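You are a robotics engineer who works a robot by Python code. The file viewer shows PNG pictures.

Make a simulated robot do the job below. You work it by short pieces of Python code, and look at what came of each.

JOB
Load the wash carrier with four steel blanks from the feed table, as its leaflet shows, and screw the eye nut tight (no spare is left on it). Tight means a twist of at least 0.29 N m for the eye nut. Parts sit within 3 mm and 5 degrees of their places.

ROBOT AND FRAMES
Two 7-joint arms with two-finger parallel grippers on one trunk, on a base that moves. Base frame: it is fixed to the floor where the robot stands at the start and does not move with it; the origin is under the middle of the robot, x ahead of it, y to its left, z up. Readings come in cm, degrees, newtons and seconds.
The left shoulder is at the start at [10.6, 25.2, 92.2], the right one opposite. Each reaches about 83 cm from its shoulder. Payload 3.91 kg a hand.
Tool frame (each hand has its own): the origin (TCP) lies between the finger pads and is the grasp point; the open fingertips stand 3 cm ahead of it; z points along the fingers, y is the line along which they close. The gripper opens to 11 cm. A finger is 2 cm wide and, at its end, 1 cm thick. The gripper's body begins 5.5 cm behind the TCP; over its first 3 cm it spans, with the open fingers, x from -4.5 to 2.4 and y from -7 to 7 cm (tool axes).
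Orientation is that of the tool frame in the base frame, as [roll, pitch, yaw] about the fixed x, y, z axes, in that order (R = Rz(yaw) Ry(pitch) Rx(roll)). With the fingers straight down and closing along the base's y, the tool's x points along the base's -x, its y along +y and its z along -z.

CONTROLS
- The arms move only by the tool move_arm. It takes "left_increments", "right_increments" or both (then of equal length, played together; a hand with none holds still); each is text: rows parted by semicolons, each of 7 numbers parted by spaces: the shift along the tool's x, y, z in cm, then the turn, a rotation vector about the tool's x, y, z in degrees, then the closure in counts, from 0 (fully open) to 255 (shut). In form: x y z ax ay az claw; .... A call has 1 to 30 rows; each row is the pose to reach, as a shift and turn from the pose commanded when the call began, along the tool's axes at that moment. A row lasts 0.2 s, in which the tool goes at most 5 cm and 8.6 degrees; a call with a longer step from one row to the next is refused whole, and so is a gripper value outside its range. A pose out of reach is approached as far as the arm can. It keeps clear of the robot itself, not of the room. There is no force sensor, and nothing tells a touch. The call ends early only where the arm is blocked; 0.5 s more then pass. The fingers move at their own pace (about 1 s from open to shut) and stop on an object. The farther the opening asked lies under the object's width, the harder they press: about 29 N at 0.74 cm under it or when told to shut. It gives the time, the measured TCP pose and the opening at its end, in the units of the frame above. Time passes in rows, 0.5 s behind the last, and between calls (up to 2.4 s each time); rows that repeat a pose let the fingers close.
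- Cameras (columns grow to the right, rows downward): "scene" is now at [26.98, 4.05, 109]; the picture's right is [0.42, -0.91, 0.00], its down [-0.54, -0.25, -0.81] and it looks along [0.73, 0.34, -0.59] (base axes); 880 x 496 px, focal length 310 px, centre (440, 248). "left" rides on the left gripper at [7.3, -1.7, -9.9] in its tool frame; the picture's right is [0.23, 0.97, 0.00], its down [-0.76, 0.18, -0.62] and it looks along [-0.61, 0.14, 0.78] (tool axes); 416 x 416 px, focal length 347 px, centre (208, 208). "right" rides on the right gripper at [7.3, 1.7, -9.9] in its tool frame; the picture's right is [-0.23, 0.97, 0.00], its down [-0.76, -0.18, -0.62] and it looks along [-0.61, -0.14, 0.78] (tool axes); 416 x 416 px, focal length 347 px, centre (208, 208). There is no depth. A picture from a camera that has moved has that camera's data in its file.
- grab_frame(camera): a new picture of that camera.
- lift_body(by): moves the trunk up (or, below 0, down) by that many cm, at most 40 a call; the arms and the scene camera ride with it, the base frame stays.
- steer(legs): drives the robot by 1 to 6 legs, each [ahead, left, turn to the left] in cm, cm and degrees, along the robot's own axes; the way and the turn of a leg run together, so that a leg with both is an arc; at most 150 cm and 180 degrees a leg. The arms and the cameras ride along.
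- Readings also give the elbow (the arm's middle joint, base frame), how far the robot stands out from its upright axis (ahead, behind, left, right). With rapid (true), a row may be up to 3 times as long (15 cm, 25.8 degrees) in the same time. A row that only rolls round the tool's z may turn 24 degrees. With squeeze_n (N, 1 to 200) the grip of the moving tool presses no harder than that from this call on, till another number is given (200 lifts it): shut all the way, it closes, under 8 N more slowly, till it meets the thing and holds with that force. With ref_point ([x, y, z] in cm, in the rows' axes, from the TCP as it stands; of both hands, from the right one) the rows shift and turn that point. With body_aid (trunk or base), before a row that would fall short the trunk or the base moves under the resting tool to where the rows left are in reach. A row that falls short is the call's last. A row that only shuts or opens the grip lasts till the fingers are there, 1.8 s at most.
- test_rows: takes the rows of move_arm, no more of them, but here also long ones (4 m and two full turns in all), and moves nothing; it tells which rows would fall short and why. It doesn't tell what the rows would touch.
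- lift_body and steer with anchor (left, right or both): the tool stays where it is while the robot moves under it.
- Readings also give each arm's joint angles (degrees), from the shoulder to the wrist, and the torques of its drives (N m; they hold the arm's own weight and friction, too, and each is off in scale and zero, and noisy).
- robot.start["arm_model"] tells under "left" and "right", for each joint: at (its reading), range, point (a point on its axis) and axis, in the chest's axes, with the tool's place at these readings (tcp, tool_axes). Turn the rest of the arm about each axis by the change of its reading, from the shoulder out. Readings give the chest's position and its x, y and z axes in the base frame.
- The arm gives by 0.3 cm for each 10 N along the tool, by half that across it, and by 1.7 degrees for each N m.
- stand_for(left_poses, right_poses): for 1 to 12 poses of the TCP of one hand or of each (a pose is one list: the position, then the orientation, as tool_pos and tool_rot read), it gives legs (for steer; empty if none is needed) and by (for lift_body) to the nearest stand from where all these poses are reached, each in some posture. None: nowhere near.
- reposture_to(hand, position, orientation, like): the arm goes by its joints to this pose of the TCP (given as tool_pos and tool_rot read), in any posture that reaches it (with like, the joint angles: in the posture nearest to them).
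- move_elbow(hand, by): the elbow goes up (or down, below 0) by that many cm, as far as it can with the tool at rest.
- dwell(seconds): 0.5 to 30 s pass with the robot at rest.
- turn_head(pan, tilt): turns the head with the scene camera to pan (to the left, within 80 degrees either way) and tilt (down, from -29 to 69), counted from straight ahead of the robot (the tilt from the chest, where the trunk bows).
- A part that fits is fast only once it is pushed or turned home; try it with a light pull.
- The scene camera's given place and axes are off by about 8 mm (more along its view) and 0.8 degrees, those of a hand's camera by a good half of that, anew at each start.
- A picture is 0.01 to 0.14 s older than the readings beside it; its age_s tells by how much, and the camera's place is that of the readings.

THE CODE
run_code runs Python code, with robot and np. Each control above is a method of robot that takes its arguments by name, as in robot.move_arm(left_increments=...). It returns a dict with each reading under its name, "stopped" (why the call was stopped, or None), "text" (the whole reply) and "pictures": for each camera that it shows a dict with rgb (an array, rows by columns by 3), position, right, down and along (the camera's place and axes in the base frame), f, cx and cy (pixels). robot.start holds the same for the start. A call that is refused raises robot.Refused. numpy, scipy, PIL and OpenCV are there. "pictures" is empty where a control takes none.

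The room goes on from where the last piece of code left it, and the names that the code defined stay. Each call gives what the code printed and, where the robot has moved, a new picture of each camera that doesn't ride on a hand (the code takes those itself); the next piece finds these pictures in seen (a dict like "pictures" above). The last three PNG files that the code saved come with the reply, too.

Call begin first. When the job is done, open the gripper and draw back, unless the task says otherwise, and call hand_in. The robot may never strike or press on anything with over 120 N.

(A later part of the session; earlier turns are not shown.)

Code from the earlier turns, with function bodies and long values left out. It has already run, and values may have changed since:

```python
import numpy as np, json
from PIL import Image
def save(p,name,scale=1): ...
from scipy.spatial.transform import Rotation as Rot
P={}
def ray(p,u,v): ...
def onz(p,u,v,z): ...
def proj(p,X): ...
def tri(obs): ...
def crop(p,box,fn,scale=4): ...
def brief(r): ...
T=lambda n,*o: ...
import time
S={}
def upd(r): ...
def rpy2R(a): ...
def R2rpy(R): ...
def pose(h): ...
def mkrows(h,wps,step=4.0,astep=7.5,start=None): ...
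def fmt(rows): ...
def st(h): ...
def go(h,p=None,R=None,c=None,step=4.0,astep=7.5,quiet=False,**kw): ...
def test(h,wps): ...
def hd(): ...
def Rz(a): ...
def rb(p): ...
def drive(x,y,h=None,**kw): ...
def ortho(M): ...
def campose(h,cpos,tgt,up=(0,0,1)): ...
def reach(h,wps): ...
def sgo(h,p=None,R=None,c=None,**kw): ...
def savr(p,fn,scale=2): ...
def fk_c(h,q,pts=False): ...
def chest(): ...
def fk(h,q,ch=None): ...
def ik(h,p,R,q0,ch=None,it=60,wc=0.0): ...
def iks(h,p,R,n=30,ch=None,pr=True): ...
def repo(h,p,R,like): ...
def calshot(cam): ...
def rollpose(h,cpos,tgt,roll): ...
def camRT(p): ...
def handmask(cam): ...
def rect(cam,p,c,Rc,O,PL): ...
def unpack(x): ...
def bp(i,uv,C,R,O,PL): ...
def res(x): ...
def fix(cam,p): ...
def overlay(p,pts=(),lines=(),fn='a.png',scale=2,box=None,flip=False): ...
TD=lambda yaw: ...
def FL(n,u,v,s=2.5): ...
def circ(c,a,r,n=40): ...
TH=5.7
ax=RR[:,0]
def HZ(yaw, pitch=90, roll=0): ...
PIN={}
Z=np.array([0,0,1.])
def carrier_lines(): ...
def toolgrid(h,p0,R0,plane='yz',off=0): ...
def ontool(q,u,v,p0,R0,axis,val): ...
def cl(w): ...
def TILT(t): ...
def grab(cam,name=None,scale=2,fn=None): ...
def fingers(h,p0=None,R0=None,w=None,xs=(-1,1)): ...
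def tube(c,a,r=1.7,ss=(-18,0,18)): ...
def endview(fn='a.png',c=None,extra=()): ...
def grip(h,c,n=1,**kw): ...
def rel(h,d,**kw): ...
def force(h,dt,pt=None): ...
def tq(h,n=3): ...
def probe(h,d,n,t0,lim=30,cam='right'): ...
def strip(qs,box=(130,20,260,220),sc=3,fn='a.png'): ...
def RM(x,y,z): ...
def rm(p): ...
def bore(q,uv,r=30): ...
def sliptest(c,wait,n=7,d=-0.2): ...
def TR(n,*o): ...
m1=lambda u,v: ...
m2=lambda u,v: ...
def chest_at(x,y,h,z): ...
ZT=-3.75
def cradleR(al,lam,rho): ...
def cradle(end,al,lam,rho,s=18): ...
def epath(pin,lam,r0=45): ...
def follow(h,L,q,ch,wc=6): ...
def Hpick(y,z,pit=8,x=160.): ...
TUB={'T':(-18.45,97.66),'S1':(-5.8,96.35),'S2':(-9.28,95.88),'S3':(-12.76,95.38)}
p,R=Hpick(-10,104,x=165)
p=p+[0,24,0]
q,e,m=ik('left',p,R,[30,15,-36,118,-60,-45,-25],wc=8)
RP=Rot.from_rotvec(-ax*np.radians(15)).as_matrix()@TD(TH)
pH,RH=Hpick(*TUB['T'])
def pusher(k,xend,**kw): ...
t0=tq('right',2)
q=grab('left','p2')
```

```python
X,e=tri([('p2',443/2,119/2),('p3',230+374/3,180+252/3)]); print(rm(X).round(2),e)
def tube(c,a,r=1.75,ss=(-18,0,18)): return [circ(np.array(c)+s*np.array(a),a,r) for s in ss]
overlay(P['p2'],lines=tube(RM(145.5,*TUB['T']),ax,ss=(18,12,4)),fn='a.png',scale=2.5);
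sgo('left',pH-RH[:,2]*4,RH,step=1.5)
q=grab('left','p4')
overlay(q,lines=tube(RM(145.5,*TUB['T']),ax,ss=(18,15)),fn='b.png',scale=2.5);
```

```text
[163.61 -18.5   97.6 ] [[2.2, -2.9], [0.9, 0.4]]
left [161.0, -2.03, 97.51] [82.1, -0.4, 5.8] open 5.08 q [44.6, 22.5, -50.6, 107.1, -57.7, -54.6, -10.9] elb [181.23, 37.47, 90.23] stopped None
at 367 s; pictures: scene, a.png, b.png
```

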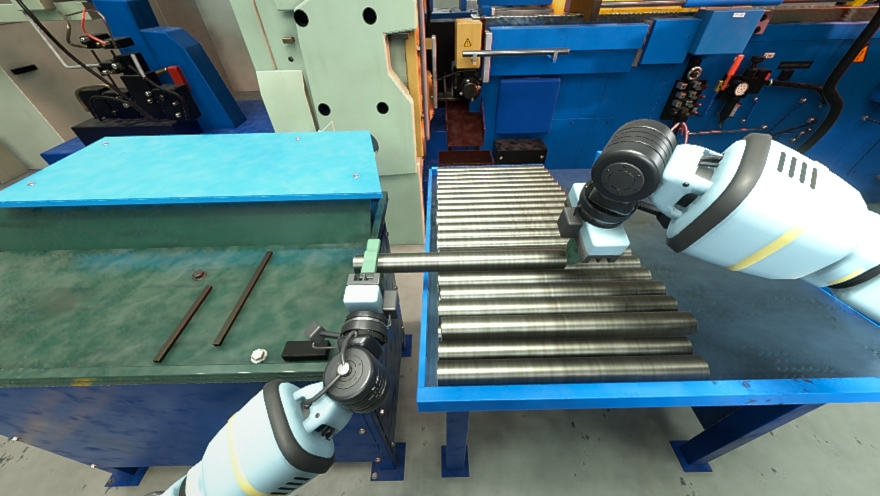

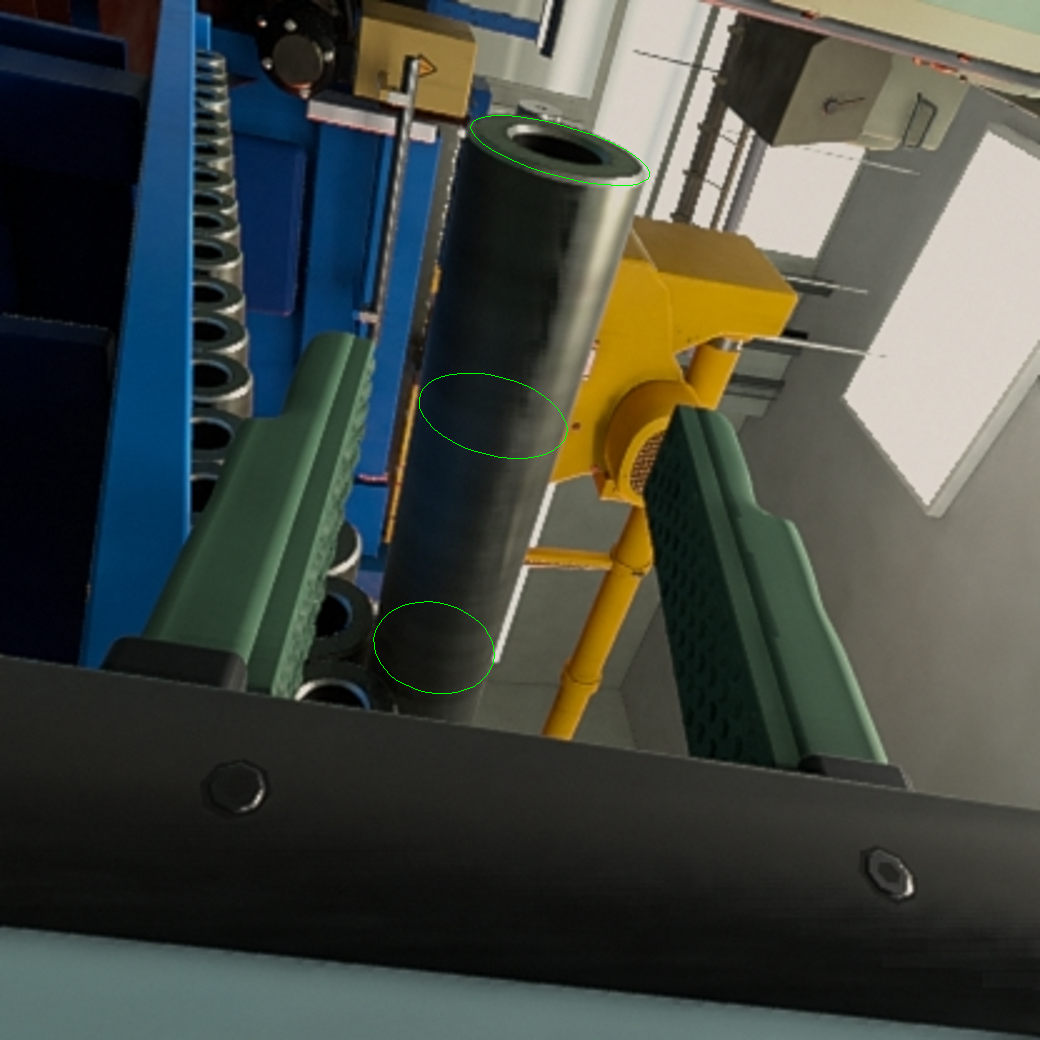

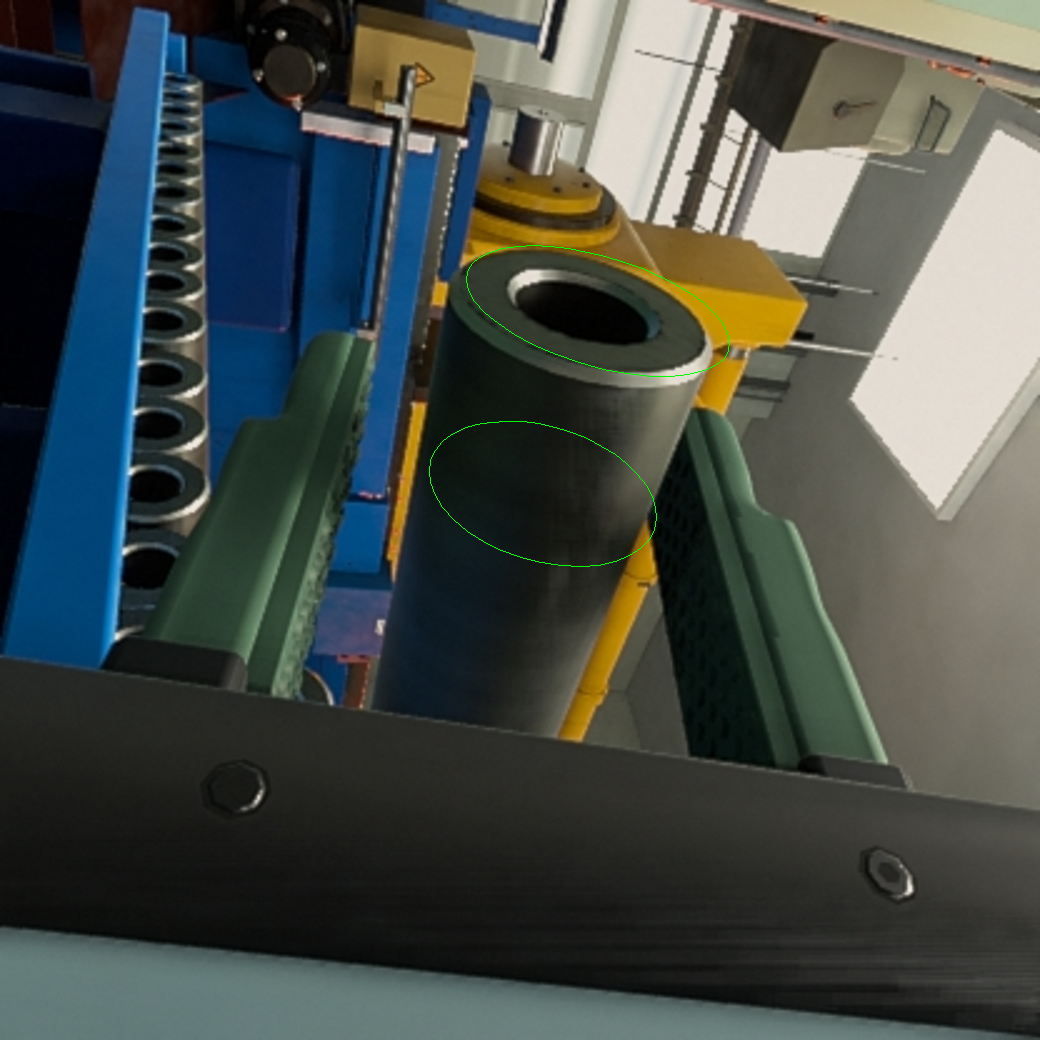

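```python
sgo('left',pH-RH[:,2]*0.15-Z*0.1,RH,step=0.8)
tl0=tq('left',2)
grip('left',cl(3.75))
rel('left',Z*0.6,step=0.3)
print(force('left',tq('left',1)-tl0).round(1))
pusher('T',135,step=0.7); print(force('left',tq('left',1)-tl0).round(1),force('right',np.array(S['right_joint torques'])-t0).round(1)); st('left')
save(grab('left','p5'),'a.png',2)
crop(grab('scene','p6'),(230,180,730,440),'b.png',3)
```

```text
left [161.32, -5.94, 98.18] [81.9, 0.1, 5.8] open 5.08 q [49.9, 20.6, -50.0, 100.1, -55.6, -51.8, -9.1] elb [180.59, 34.95, 91.02] stopped None
left [161.34, -5.92, 98.19] [81.8, 0.0, 5.3] open 3.8 q [49.9, 20.9, -50.1, 100.3, -55.3, -51.3, -9.0] elb [180.61, 35.16, 91.62] stopped None
left [161.36, -5.93, 98.46] [81.8, -0.1, 5.3] open 3.91 q [50.0, 21.0, -50.0, 100.8, -54.8, -51.5, -9.7] elb [180.61, 35.16, 91.62] stopped None
[-0.3 -0.6 -8.6]
right [134.8, -4.3, 100.04] [-165.1, -0.2, -174.5] open 0.01 q [100.4, 30.1, -74.5, 93.7, 67.7, -93.1, -30.6] elb [107.74, 15.74, 113.59] stopped None
[ 4.3  1.1 -9.3] [-5.  -0.6 -4. ]
left [161.5, -5.96, 98.48] [81.2, -0.1, 5.2] open 3.99 q [50.0, 21.2, -49.9, 100.8, -55.5, -51.2, -9.2] elb [180.79, 35.1, 91.08] stopped None
at 374 s; pictures: scene, a.png, b.png
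```

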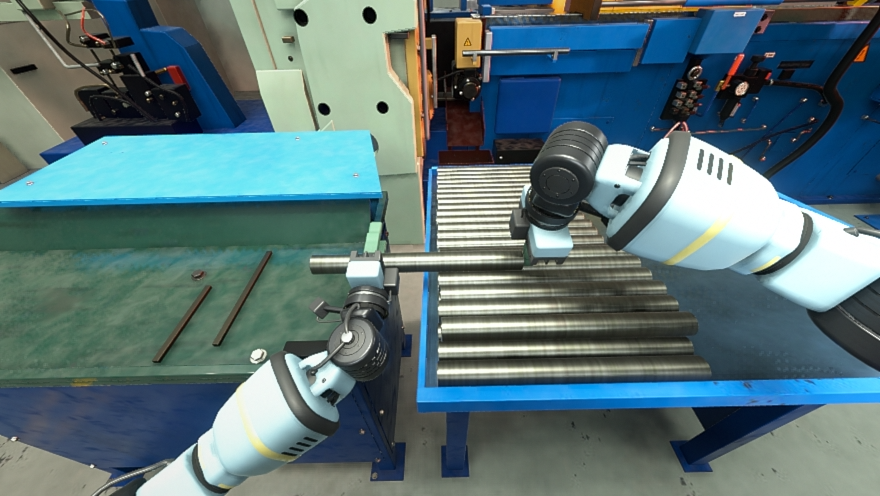

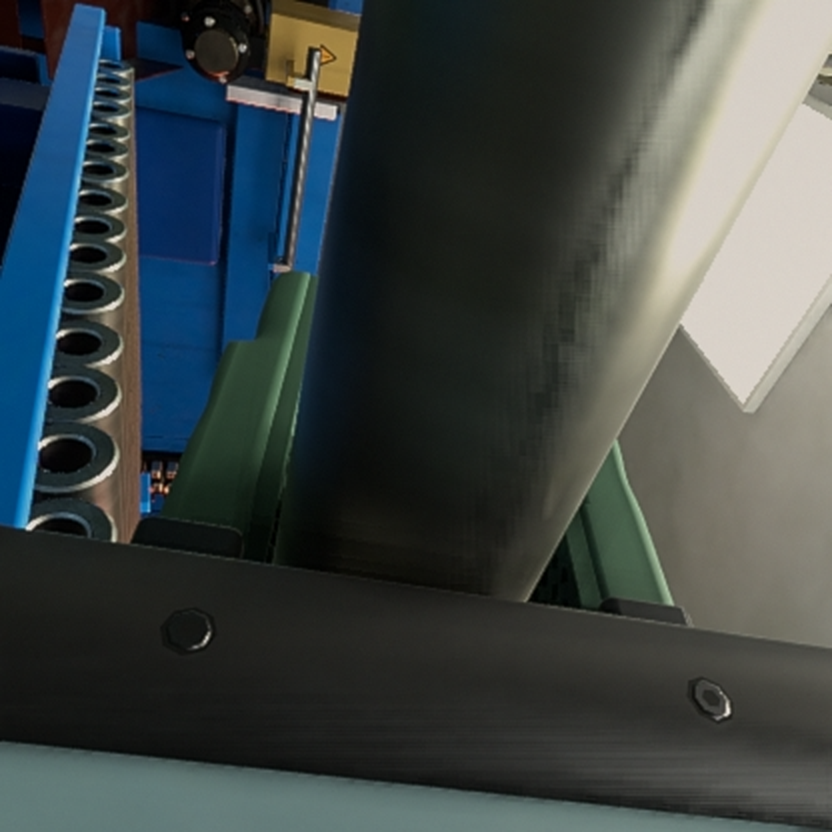

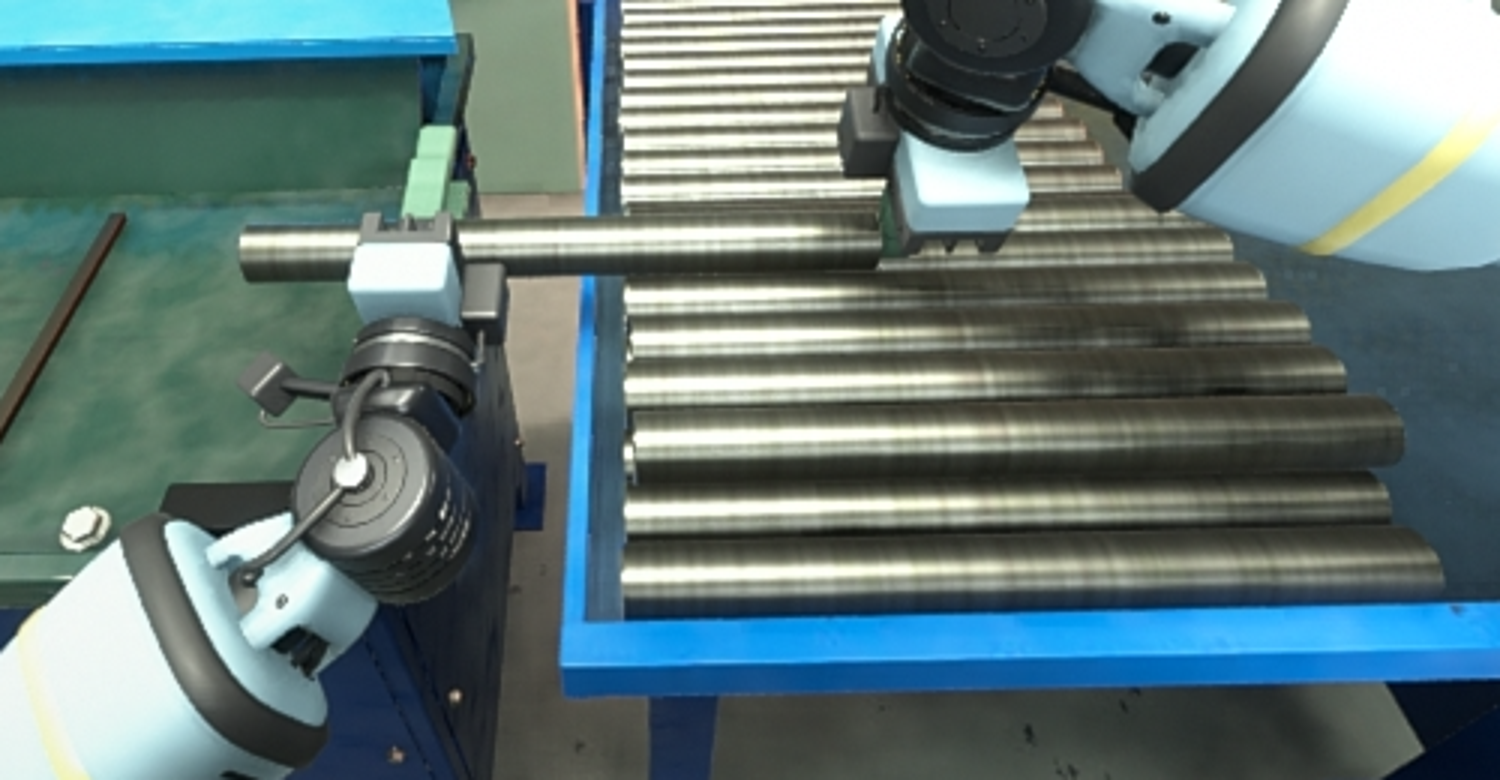

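```python
grip('left',cl(3.55))
rel('left',Z*0.4,step=0.3)
pusher('T',140,step=0.6); print(force('left',tq('left',1)-tl0).round(1)); st('left')
grip('left',255,2)
xh=rm(pose('left')[0])[0]; print(xh)
pusher('T',xh-18+0.1,step=0.4)
print(force('left',tq('left',1)-tl0).round(1),rm(pose('left')[0]),rm(pose('right')[0]+2.65*RP[:,2]))
rel('right',-ax*2.5,step=1)
print(force('left',tq('left',1)-tl0).round(1),rm(pose('left')[0]))
crop(grab('scene','p7'),(230,180,730,440),'b.png',3)
```

```text
left [161.57, -5.91, 98.46] [81.1, -0.2, 5.5] open 3.79 q [49.9, 20.9, -49.9, 100.5, -56.2, -51.3, -8.9] elb [180.54, 34.98, 91.27] stopped None
left [161.38, -6.09, 98.77] [81.2, -0.4, 5.5] open 3.85 q [50.2, 20.9, -49.9, 100.7, -55.9, -51.4, -9.5] elb [180.45, 34.87, 91.4] stopped None
right [140.12, -4.09, 100.27] [-165.1, -0.3, -174.5] open 0.01 q [101.1, 22.4, -75.0, 89.7, 66.4, -94.4, -27.1] elb [112.33, 14.17, 113.46] stopped None
[  6.2  -2.5 -15. ]
left [161.46, -6.05, 98.67] [80.9, -0.3, 5.5] open 3.88 q [50.0, 21.0, -49.9, 100.7, -56.2, -51.3, -9.1] elb [180.49, 34.88, 91.46] stopped None
left [161.57, -6.12, 98.58] [80.9, -0.5, 5.4] open 3.46 q [50.0, 21.1, -49.9, 100.5, -56.5, -51.0, -8.9] elb [180.49, 34.88, 91.46] stopped None
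160.16329157020428
right [142.09, -3.64, 100.23] [-165.0, 0.0, -174.5] open 0.01 q [101.1, 19.5, -75.1, 88.2, 65.8, -94.5, -25.9] elb [113.87, 13.84, 113.53] stopped None
[ 11.2  -2.9 -16.5] [160.49763767 -22.21040299  98.41      ] [141.00602094 -18.41822959  97.67029656]
right [140.05, -3.7, 100.17] [-164.8, 0.4, -174.0] open 0.01 q [101.2, 23.2, -75.4, 90.8, 67.0, -93.4, -26.9] elb [111.87, 14.1, 113.53] stopped None
[  1.4  -2.4 -15.7] [159.92745783 -22.08314365  98.84      ]
at 383 s; pictures: scene, b.png
```

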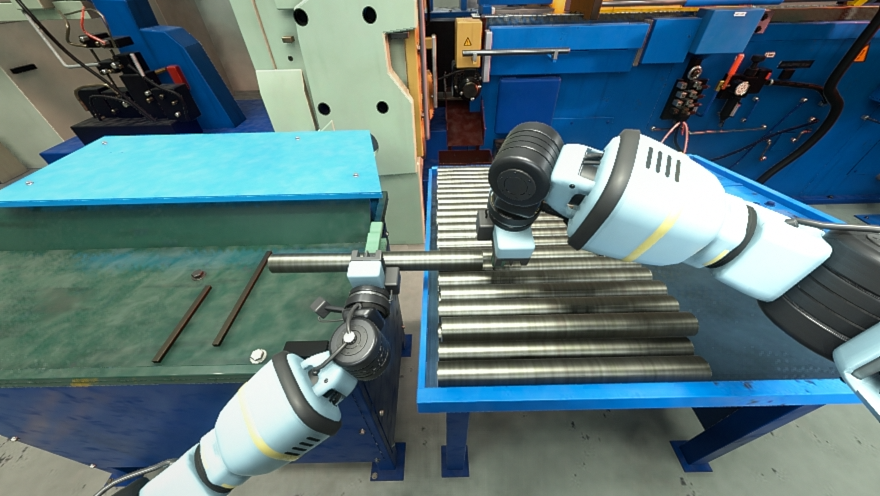

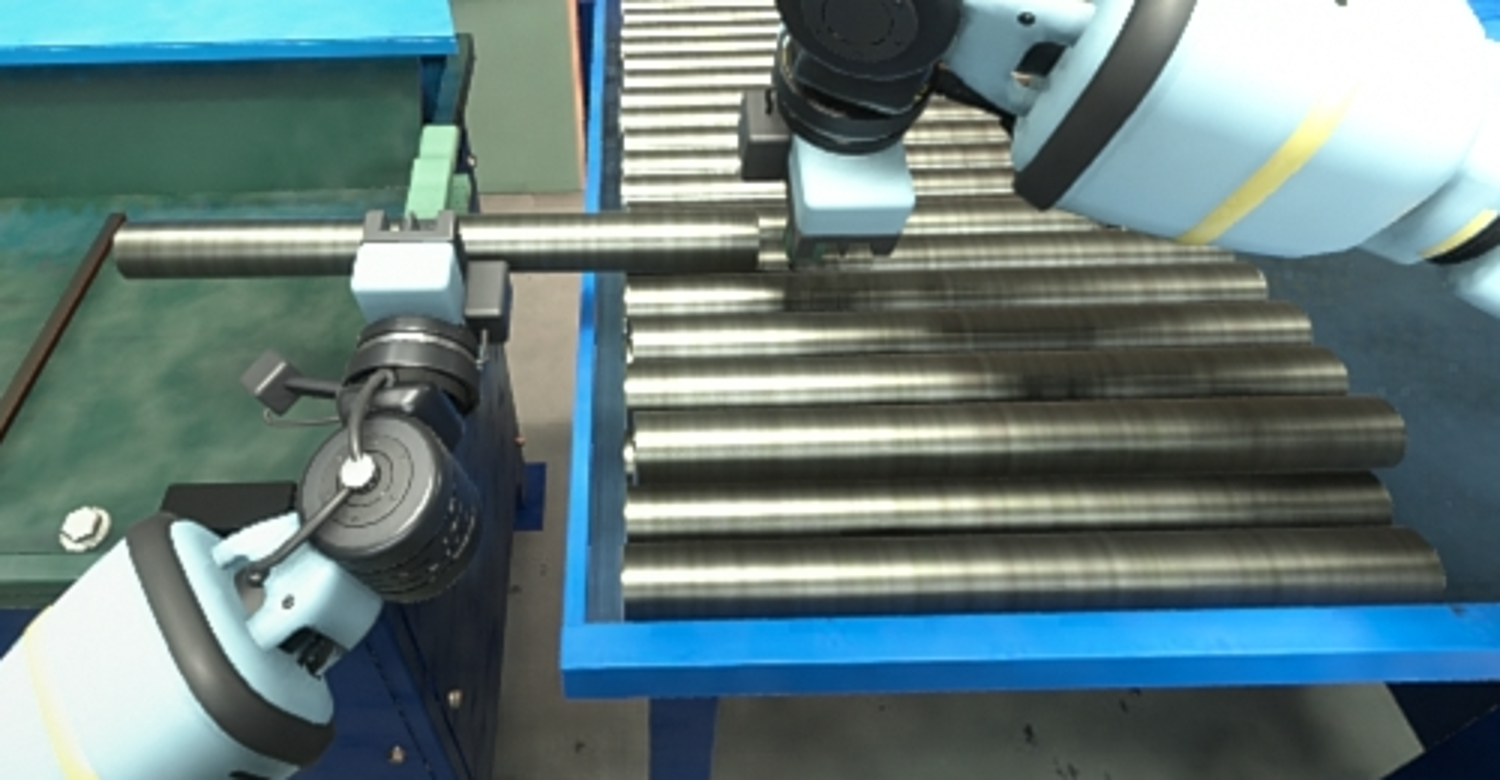

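```python
rel('right',-ax*6+Z*8)
rel('left',Z*2.5,step=0.4)
print(force('left',tq('left',2)-tl0).round(1))
def held(h='left',off=0.0,ss=(-18,-9,0,9,18)):
    p0,R0=pose(h); return tube(p0+R0@[off,0,ZT],R0[:,0],ss=ss)
q=grab('scene','p8'); overlay(q,lines=held(off=-0.5),fn='a.png',scale=5,box=(250,200,530,330))
q=grab('left','p9'); overlay(q,lines=held(ss=(2,4,6)),fn='b.png',scale=2);
```

```text
right [134.0, -4.33, 108.18] [-164.8, 0.5, -174.0] open 0.01 q [106.9, 30.5, -69.6, 93.3, 73.7, -100.0, -32.5] elb [107.62, 14.95, 117.01] stopped None
left [161.31, -6.07, 101.64] [81.7, 0.0, 5.4] open 3.49 q [52.1, 21.1, -48.8, 104.5, -49.6, -53.3, -15.5] elb [181.14, 34.02, 92.21] stopped None
[  1.5  -1.8 -15.6]
at 388 s; pictures: scene, a.png, b.png
```

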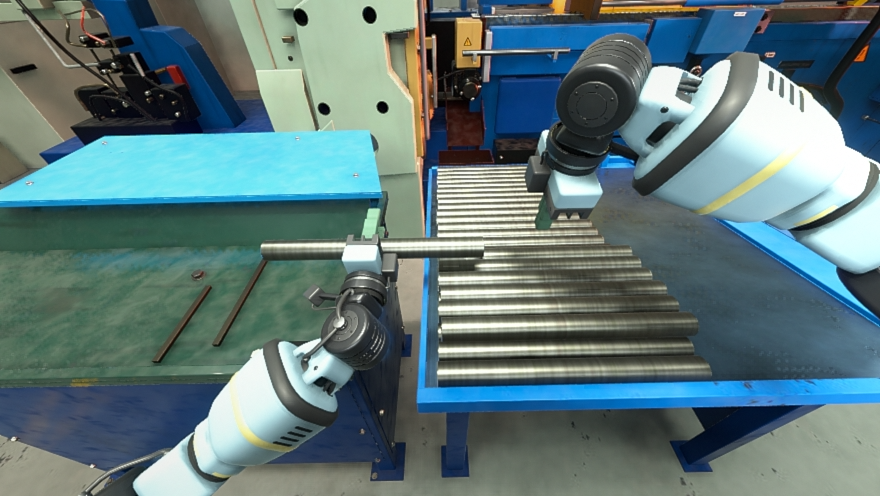

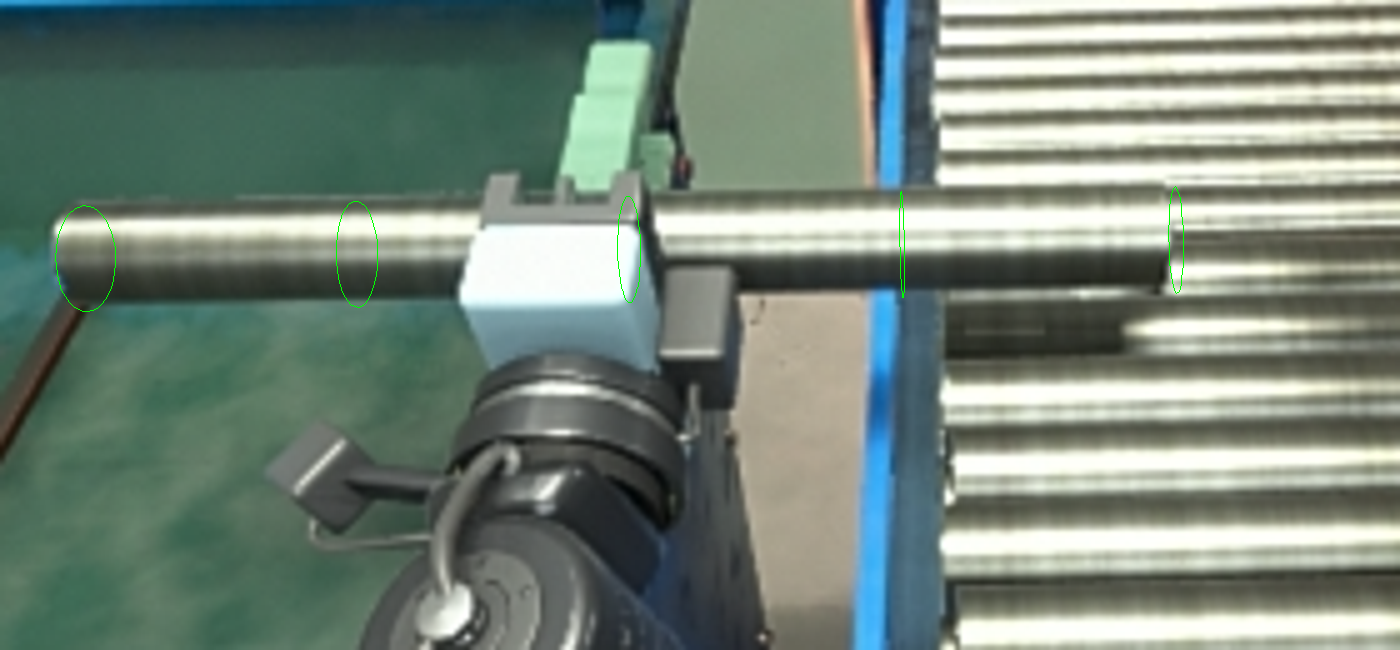

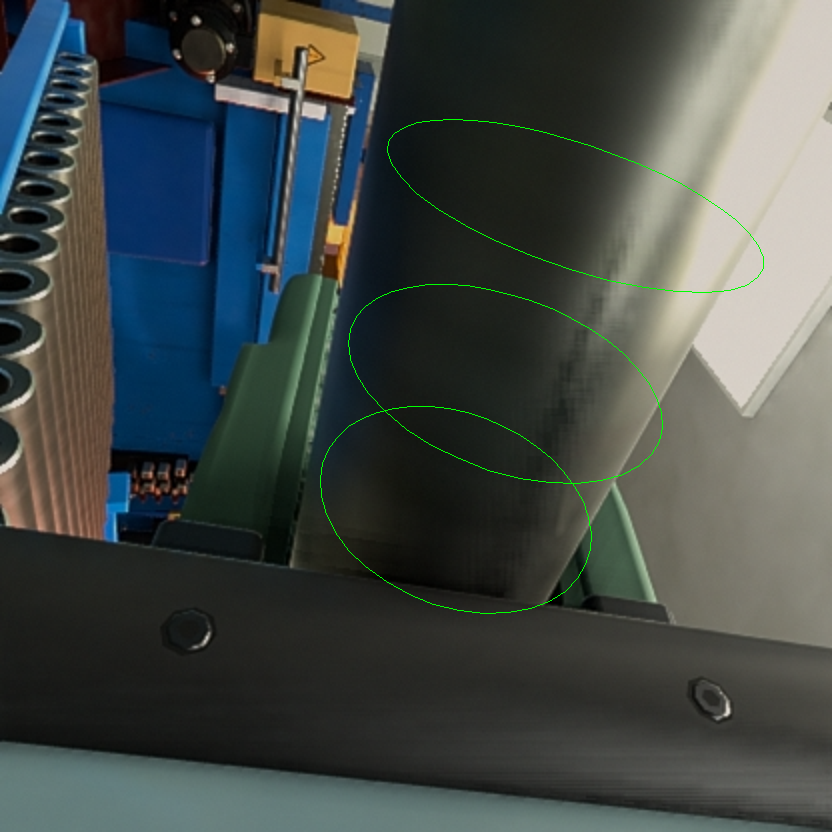

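```python
rel('left',Z*4,step=0.8)
sgo('right',RM(125,-5,114),RP)
drive(142,82)
st('left')
def tubepose(h='left'):
    p0,R0=pose(h); return p0+R0[:,2]*ZT,R0
def tgo(c,R,step=1.5,astep=2.5,**kw):
    return sgo('left',np.array(c)-ZT*R[:,2],R,step=step,astep=astep,**kw)
c,R=tubepose()
tgo(c+[0,0,0],cradleR(0,TH,45))
grip('left',cl(3.7)); upd(robot.dwell(seconds=0.5)); grip('left',255,2)
q=grab('left','p10'); overlay(q,lines=held(ss=(2,4,6)),fn='b.png',scale=2);
```

```text
left [161.45, -6.12, 105.53] [81.8, 0.0, 5.4] open 3.49 q [54.9, 21.2, -47.7, 108.3, -43.3, -56.1, -21.8] elb [180.93, 32.63, 93.32] stopped None
right [124.84, 7.53, 113.94] [-165.0, 0.1, -174.6] open 0.01 q [115.8, 51.9, -68.9, 120.7, 90.8, -104.2, -22.5] elb [96.94, 21.67, 121.59] stopped None
at [141.36, 82.46, -84.6] None
left [159.21, 22.43, 105.58] [81.7, 0.0, 5.5] open 3.49 q [54.9, 21.2, -47.7, 108.3, -43.3, -56.0, -21.7] elb [178.75, 61.29, 93.33] stopped None
left [159.15, 23.5, 107.84] [45.3, -0.1, 5.6] open 3.49 q [56.5, 19.7, -53.5, 89.5, -101.2, -57.5, 26.2] elb [177.88, 60.65, 93.02] stopped None
left [159.11, 23.72, 107.42] [43.9, -0.1, 5.6] open 3.98 q [56.6, 19.7, -54.2, 88.0, -103.2, -58.9, 28.3] elb [177.88, 60.65, 93.02] stopped None
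left [159.14, 23.69, 107.4] [44.3, -0.4, 5.5] open 3.5 q [56.6, 19.8, -54.2, 88.2, -102.9, -58.6, 28.0] elb [177.71, 60.26, 93.3] stopped None
at 399 s; pictures: scene, b.png
```

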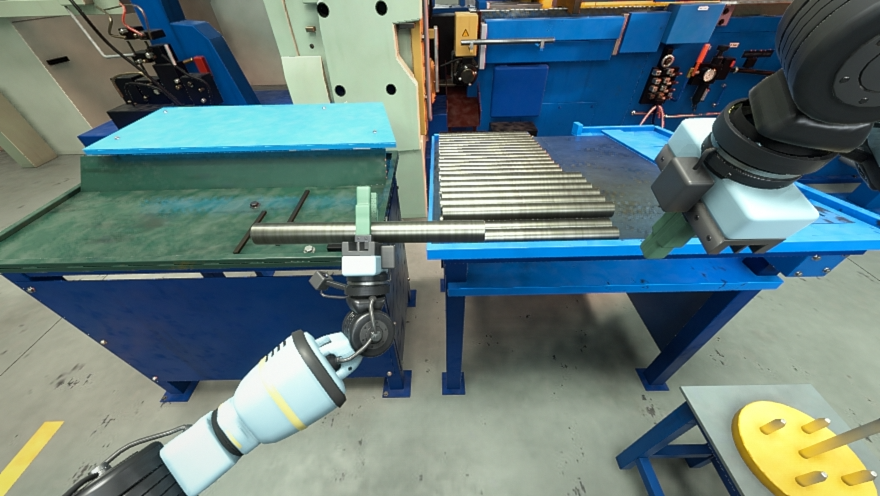

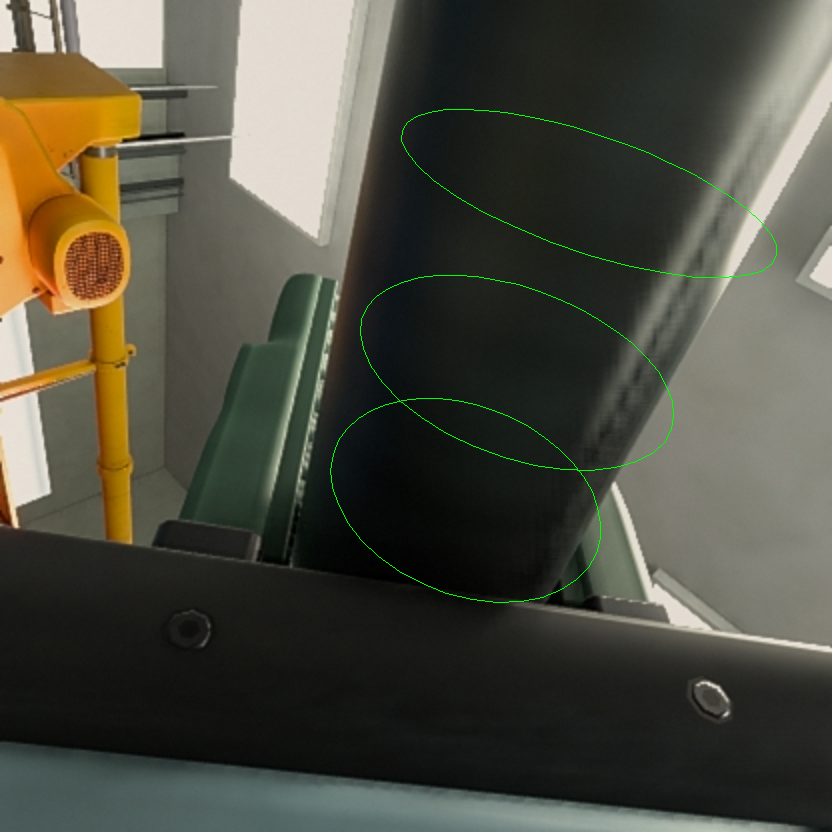

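```python
upd(robot.turn_head(pan=10,tilt=38))
a=grab('scene')
drive(135,158,-174.3)
print(S['stands out']); st('left')
b=grab('scene')
Image.fromarray(np.vstack([a['rgb'][150:330,250:620],b['rgb'][150:330,250:620]])).resize((1110,1080),Image.BICUBIC).save('a.png')
```

```text
at [135.36, 157.56, -174.4] None
[64.0, 28.0, 42.0, 56.8]
left [76.62, 140.35, 107.24] [44.2, -0.3, -84.5] open 3.5 q [56.6, 19.8, -54.2, 88.2, -102.9, -58.6, 27.9] elb [113.66, 121.5, 93.3] stopped None
at 408 s; pictures: scene, a.png
```

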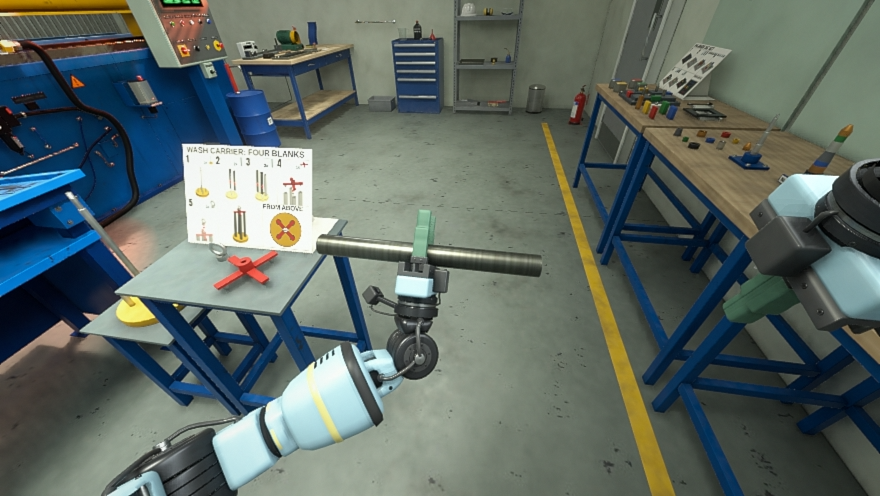

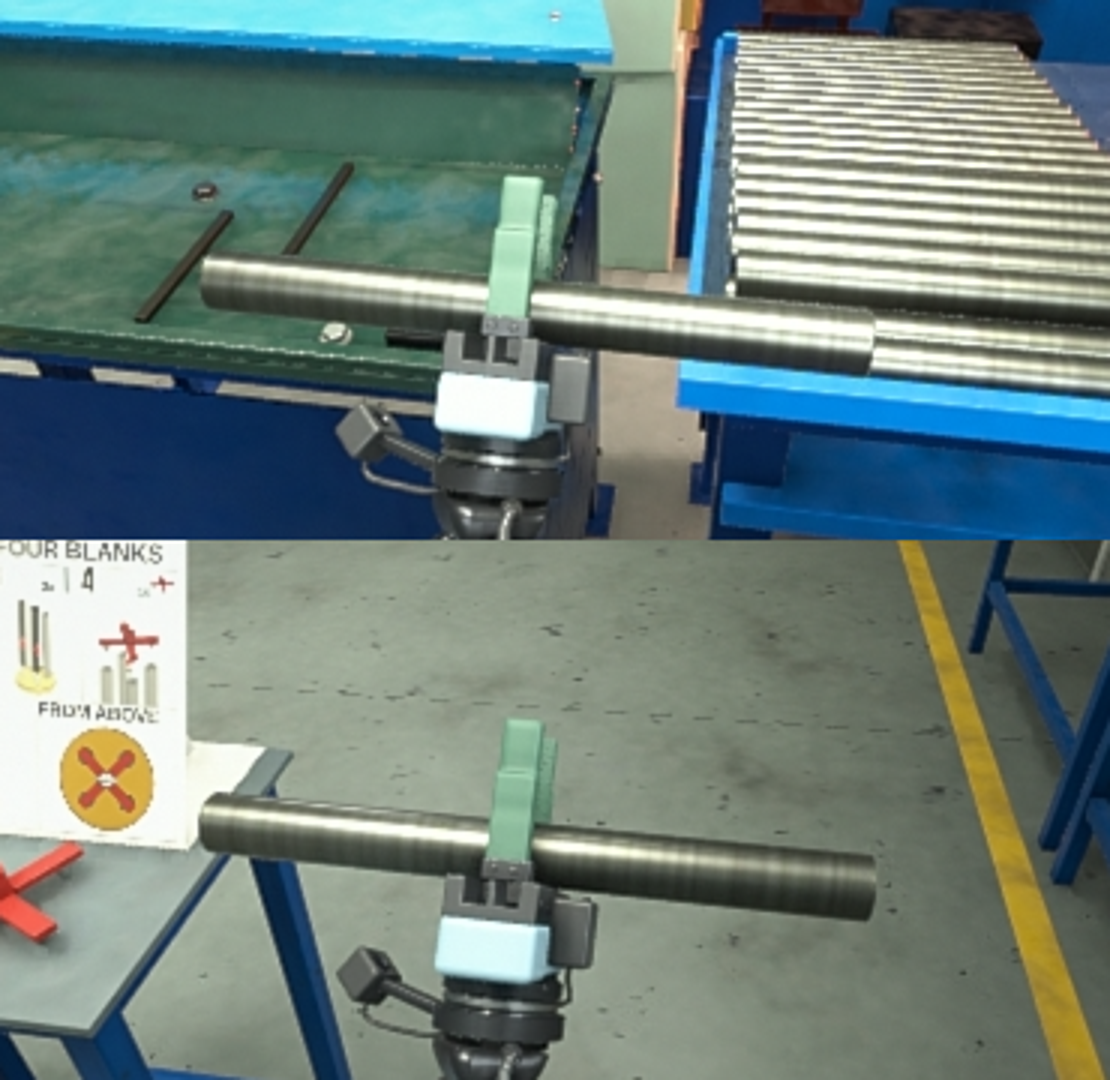

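```python
drive(-25,143,-88)
a=grab('scene'); save(a,'a.png',1)
drive(-18,-8,15)
st('left'); st('right')
```

```text
at [-25.31, 144.41, -88.1] None
at [-19.21, -7.16, 16.1] None
left [34.18, 21.16, 106.45] [42.7, -0.7, 106.4] open 3.48 q [56.4, 19.9, -55.2, 86.6, -105.4, -60.6, 30.3] elb [-5.45, 32.88, 93.4] stopped None
right [29.39, -16.96, 114.05] [-165.0, -0.1, -73.6] open 0.01 q [115.9, 51.8, -68.9, 120.6, 90.9, -104.3, -22.6] elb [20.77, -47.04, 121.39] stopped None
at 432 s; pictures: scene, a.png
```

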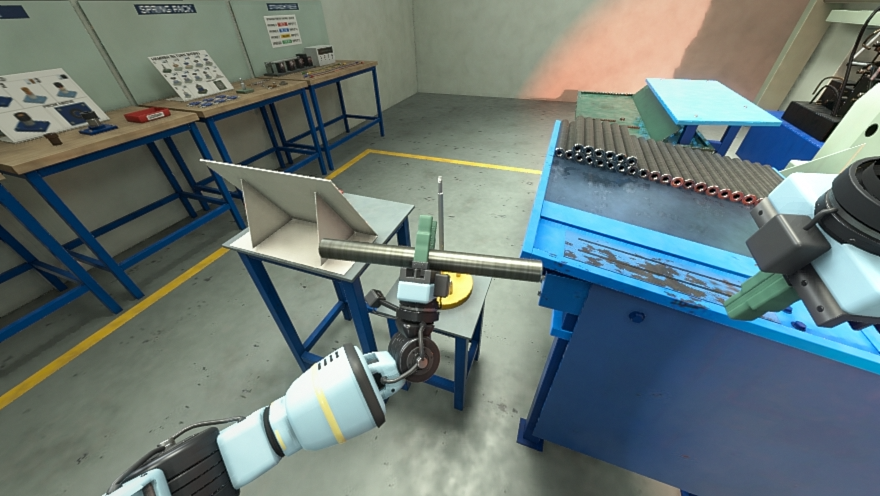

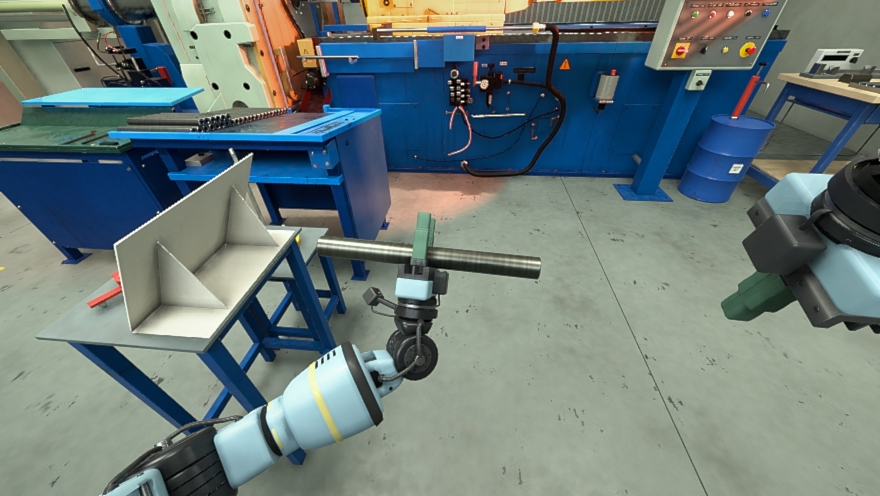

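```python
def rho_of(al,r0=45): return r0*float(np.clip((70-al)/55,0,1))
def epath2(pin,lam,r0=45):
    d=np.array([np.cos(np.radians(lam)),np.sin(np.radians(lam)),0])
    L=[cradle(pin+d*14+Z*26,0,lam,r0),cradle(pin+d*6+Z*8,8,lam,r0)]
    for al,dz in [(15,-.5),(30,-.7),(45,-1),(60,-1.),(75,-1),(90,-1)]:
        L.append(cradle(pin+[0,0,dz],al,lam,rho_of(al,r0)))
    p,R=L[-1]; L.append((p-R[:,2]*10,R))
    return L
LAM={'FR':TH+185,'FL':TH+175,'NL':TH+5,'NR':TH-5}
t=time.time(); best=[]
for (x,y,h) in [(15,-11,20),(12,-15,25),(10,-18,35),(14,-20,25),(18,-12,15),(12,-8,30),(8,-10,20),(16,-5,20)]:
    for z in (98,104,110):
        ch=chest_at(x,y,h,z); ms=[];oo=[]
        for k in ('FR','FL'):
            o=follow('left',epath2(PIN[k],LAM[k]),[40,20,-30,100,-110,-80,0],ch); oo.append(o)
            ms+=[a[2] if a[1]<0.2 else -1 for a in o[1:]]
        best.append((min(ms),(x,y,h,z),oo))
best.sort(key=lambda b:-b[0]); print(time.time()-t)
for b in best[:10]:
    o=b[2][0]; print(round(b[0]),b[1],o[0][0].round(),o[2][0].round(),o[-2][0].round(),'elb',o[2][3][3][0].round(),o[-2][3][3][0].round(),b[2][1][-2][0].round())
```

```text
17.564858198165894
28 (14, -20, 25, 98) [  35.   27.   -5.  126. -103.  -76.  -25.] [  52.   16.  -21.   68. -114.  -87.   -1.] [ 93.  51. -67.  83. -42. -16. -66.] elb [19. 19. 66.] [20. 37. 85.] [ 95.  50. -71.  92. -40. -17. -70.]
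25 (12, -15, 25, 98) [  37.   22.  -13.  128. -110.  -77.  -30.] [  53.   12.  -25.   69. -116.  -90.   -6.] [ 90.  46. -63.  87. -30. -21. -84.] elb [18. 22. 66.] [20. 41. 83.] [ 93.  44. -69.  94. -29. -22. -85.]
22 (10, -18, 35, 98) [  52.   17.  -23.  113. -109.  -75.  -26.] [  70.    3.  -38.   43. -112.  -93.    3.] [106.  27. -80.  63. -55. -14. -51.] elb [20. 20. 70.] [20. 35. 86.] [107.  26. -85.  72. -51. -15. -54.]
22 (8, -10, 20, 98) [  38.   19.  -16.  128. -116.  -80.  -36.] [  52.   10.  -24.   69. -118.  -93.  -10.] [ 86.  45. -57.  90. -25. -27. -93.] elb [18. 25. 66.] [20. 44. 81.] [ 89.  41. -64.  95. -25. -28. -93.]
21 (12, -8, 30, 98) [  41.   15.  -29.  128. -119.  -79.  -36.] [  54.    5.  -35.   68. -119.  -94.  -11.] [ 91.  35. -65.  90. -25. -29. -95.] elb [18. 26. 66.] [20. 45. 81.] [ 94.  31. -72.  95. -25. -30. -94.]
20 (14, -20, 25, 104) [  29.   26.   -8.  116. -108.  -81.  -15.] [  56.   12.  -24.   43. -115.  -95.   12.] [ 78.  42. -52.  72. -74.  -9. -47.] elb [23. 18. 74.] [20. 33. 86.] [ 79.  42. -59.  82. -65. -11. -55.]
19 (18, -12, 15, 104) [   6.   22.    0.  134. -116.  -88.  -18.] [  31.   13.  -10.   74. -122.  -94.    2.] [ 49.  57. -33. 103. -44. -25. -78.] elb [20. 22. 70.] [20. 43. 85.] [ 54.  55. -43. 109. -43. -26. -82.]
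19 (15, -11, 20, 104) [  19.   21.  -11.  128. -118.  -86.  -22.] [  41.   10.  -19.   64. -121.  -96.    1.] [ 66.  48. -48.  94. -41. -24. -82.] elb [20. 23. 71.] [20. 43. 84.] [ 69.  46. -56. 100. -40. -25. -85.]
18 (12, -15, 25, 104) [  31.   21.  -15.  118. -114.  -83.  -20.] [  56.    7.  -26.   45. -116.  -97.    8.] [ 81.  40. -60.  76. -54. -17. -65.] elb [22. 21. 73.] [20. 38. 86.] [ 83.  38. -67.  84. -51. -18. -68.]
17 (15, -11, 20, 98) [  25.   23.   -9.  139. -114.  -80.  -33.] [  40.   13.  -18.   84. -120.  -90.  -10.] [ 75.  55. -49. 104. -25. -29. -93.] elb [17. 24. 64.] [20. 45. 81.] [ 79.  51. -57. 110. -25. -30. -95.]
at 432 s; pictures: none, as the robot has not moved
```

```python
c,R=tubepose(); print(c)
h=hd()
cm=rb([48,30,104]); tgo(cm,cradleR(0,h+130,45))
cm=rb([41,38,104]); tgo(cm,cradleR(0,h+165.7,45))
r=upd(robot.lift_body(by=-10)); print(r['stopped'],S['chest position']); st('left'); st('right')
```

```text
[ 31.73086361  20.47427712 103.69427594]
left [19.92, 37.16, 106.18] [44.3, -0.1, 145.8] open 3.48 q [37.0, 31.9, -37.0, 105.3, -100.4, -77.3, 2.4] elb [-16.42, 36.76, 91.04] stopped None
left [9.7, 43.29, 106.59] [44.7, -0.7, -178.1] open 3.48 q [29.0, 31.8, -24.8, 108.8, -104.9, -93.7, -19.5] elb [-20.08, 35.97, 90.11] stopped None
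None [-13.99, -5.46, 109.04]
left [9.63, 43.3, 96.76] [45.0, -0.6, -178.1] open 3.48 q [29.6, 17.9, -9.6, 114.4, -115.4, -78.0, -15.7] elb [-19.82, 29.19, 76.32] stopped None
right [29.36, -16.94, 104.16] [-165.0, -0.1, -73.6] open 0.01 q [113.9, 48.7, -52.1, 125.0, 89.6, -115.1, -19.0] elb [24.17, -45.08, 107.01] stopped None
at 441 s; pictures: scene
```

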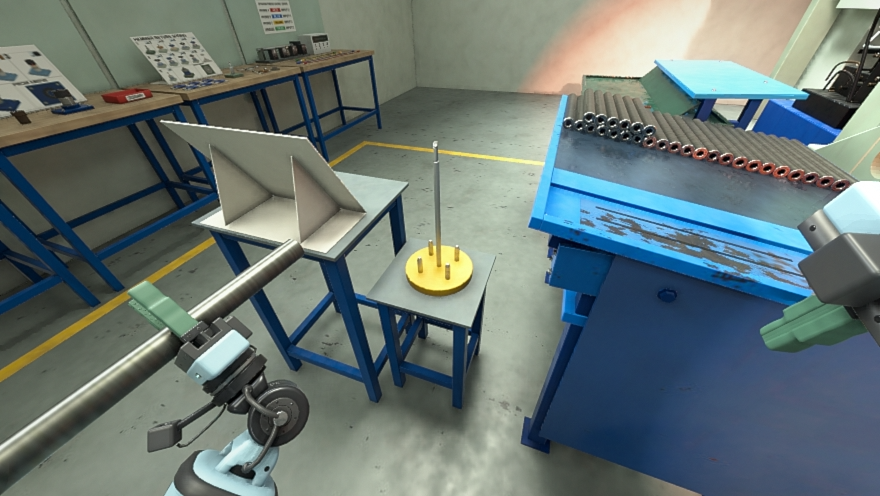

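```python
sgo('right',rb([45,-20,104]),HZ(hd()+25,35),c=0)
r=upd(robot.lift_body(by=-9)); print(r['stopped'],S['chest position'],S['chest axes']); st('left'); st('right')
upd(robot.turn_head(pan=30,tilt=20))
c,R=tubepose(); e=c-18.4*R[:,0]; print(e)
p,Rr_=campose('right',np.array([25,2,95.]),e+[0,0,6],up=(0,0,-1)); print(p)
sgo('right',p,Rr_); upd(robot.dwell(seconds=0.5))
def ovl(q,X,lines,fn,half=(60,45),scale=8,flip=None,pts=()):
    u,v=proj(q,X).astype(int)
    return overlay(q,pts=pts,lines=lines,fn=fn,scale=scale,box=(u-half[0],v-half[1],u+half[0],v+half[1]),flip=(q['cam']!='scene') if flip is None else flip)
a=grab('scene','i1'); b=grab('right','i2')
ovl(a,e,held(off=-0.4),'a.png'); ovl(b,e,held(off=-0.4),'b.png');
```

```text
right [29.68, -14.09, 103.92] [-179.8, 34.7, -138.6] open 10.99 q [113.6, 58.0, -56.5, 135.0, 79.6, -89.7, 48.6] elb [20.92, -49.84, 107.2] stopped None
None [-12.55, -4.97, 100.85] [[0.7777, 0.2251, -0.587], [-0.2785, 0.9604, -0.0008], [0.5636, 0.1641, 0.8096]]
left [9.71, 43.22, 87.77] [45.0, -0.7, -178.0] open 3.48 q [31.0, 12.7, -5.4, 115.9, -120.0, -73.8, -12.1] elb [-19.42, 26.62, 66.83] stopped None
right [29.71, -14.11, 95.08] [179.6, 34.7, -138.9] open 10.99 q [102.6, 51.3, -37.5, 137.9, 76.3, -101.6, 47.7] elb [23.31, -46.67, 92.95] stopped None
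[28.12743896 41.21058283 84.72966206]
[25.97640252 14.26773255 93.34489391]
right [26.04, 14.23, 93.43] [-166.2, 43.4, -76.0] open 10.99 q [106.7, 13.7, -56.0, 109.8, 66.3, -79.7, 2.2] elb [27.79, -25.64, 90.55] stopped None
at 450 s; pictures: scene, a.png, b.png
```

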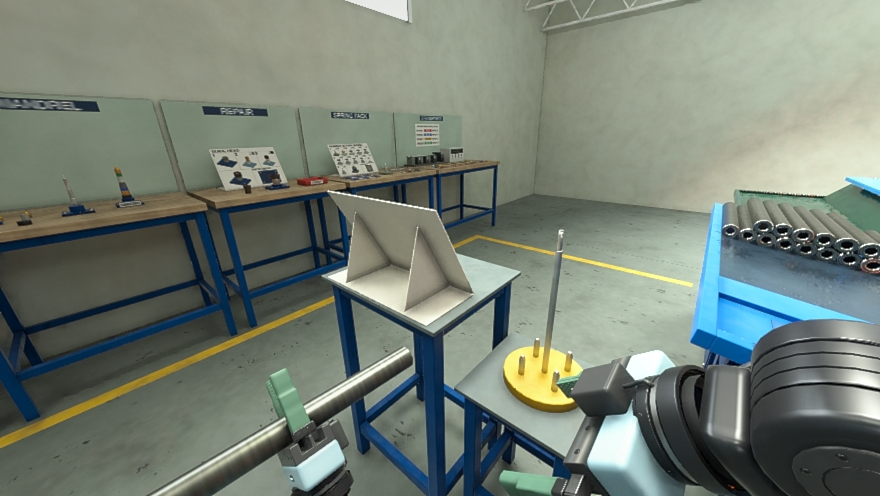

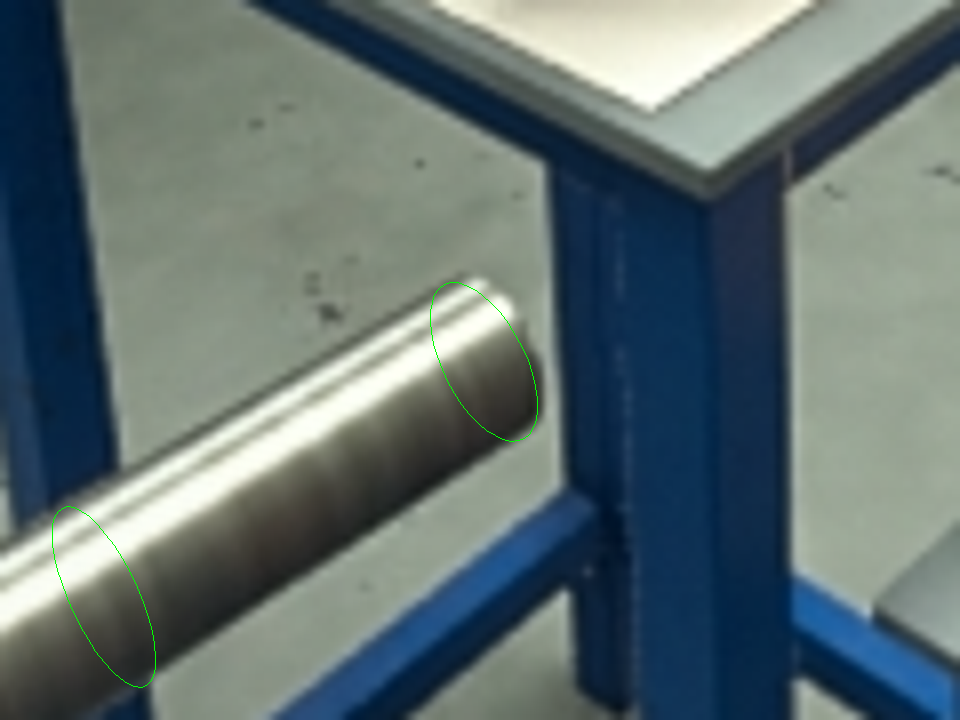

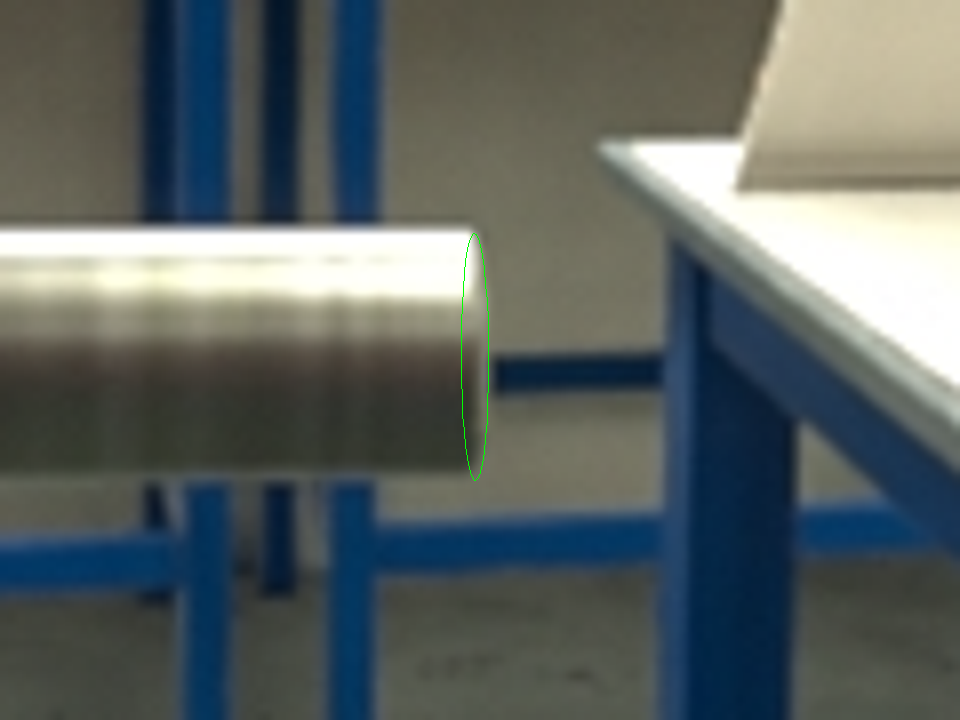

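```python
SE=18.5
sgo('right',rb([47,-12,110]),HZ(hd()+25,55))
e=np.array(S['right_elbow']); x0,y0,h0=S['robot x, y, heading']; eb=Rz(h0).T@(e-[x0,y0,0]); print('elbow final',Rz(25)@eb+[13,-17,0])
upd(robot.turn_head(pan=20,tilt=35))
drive(-5,-15,25)
st('left')
q=grab('scene')
```

```text
right [29.33, -5.6, 109.82] [179.6, 55.1, -139.3] open 10.99 q [127.5, 37.0, -44.1, 129.6, 70.3, -100.4, 56.8] elb [27.71, -38.35, 102.39] stopped None
elbow final [ 64.18049385 -40.55545689 102.39      ]
at [-5.49, -14.82, 25.0] None
left [15.88, 39.51, 87.66] [44.6, -0.5, -169.0] open 3.48 q [31.1, 12.8, -5.5, 115.8, -120.2, -73.9, -12.0] elb [-11.12, 18.28, 66.84] stopped None
at 455 s; pictures: scene
```

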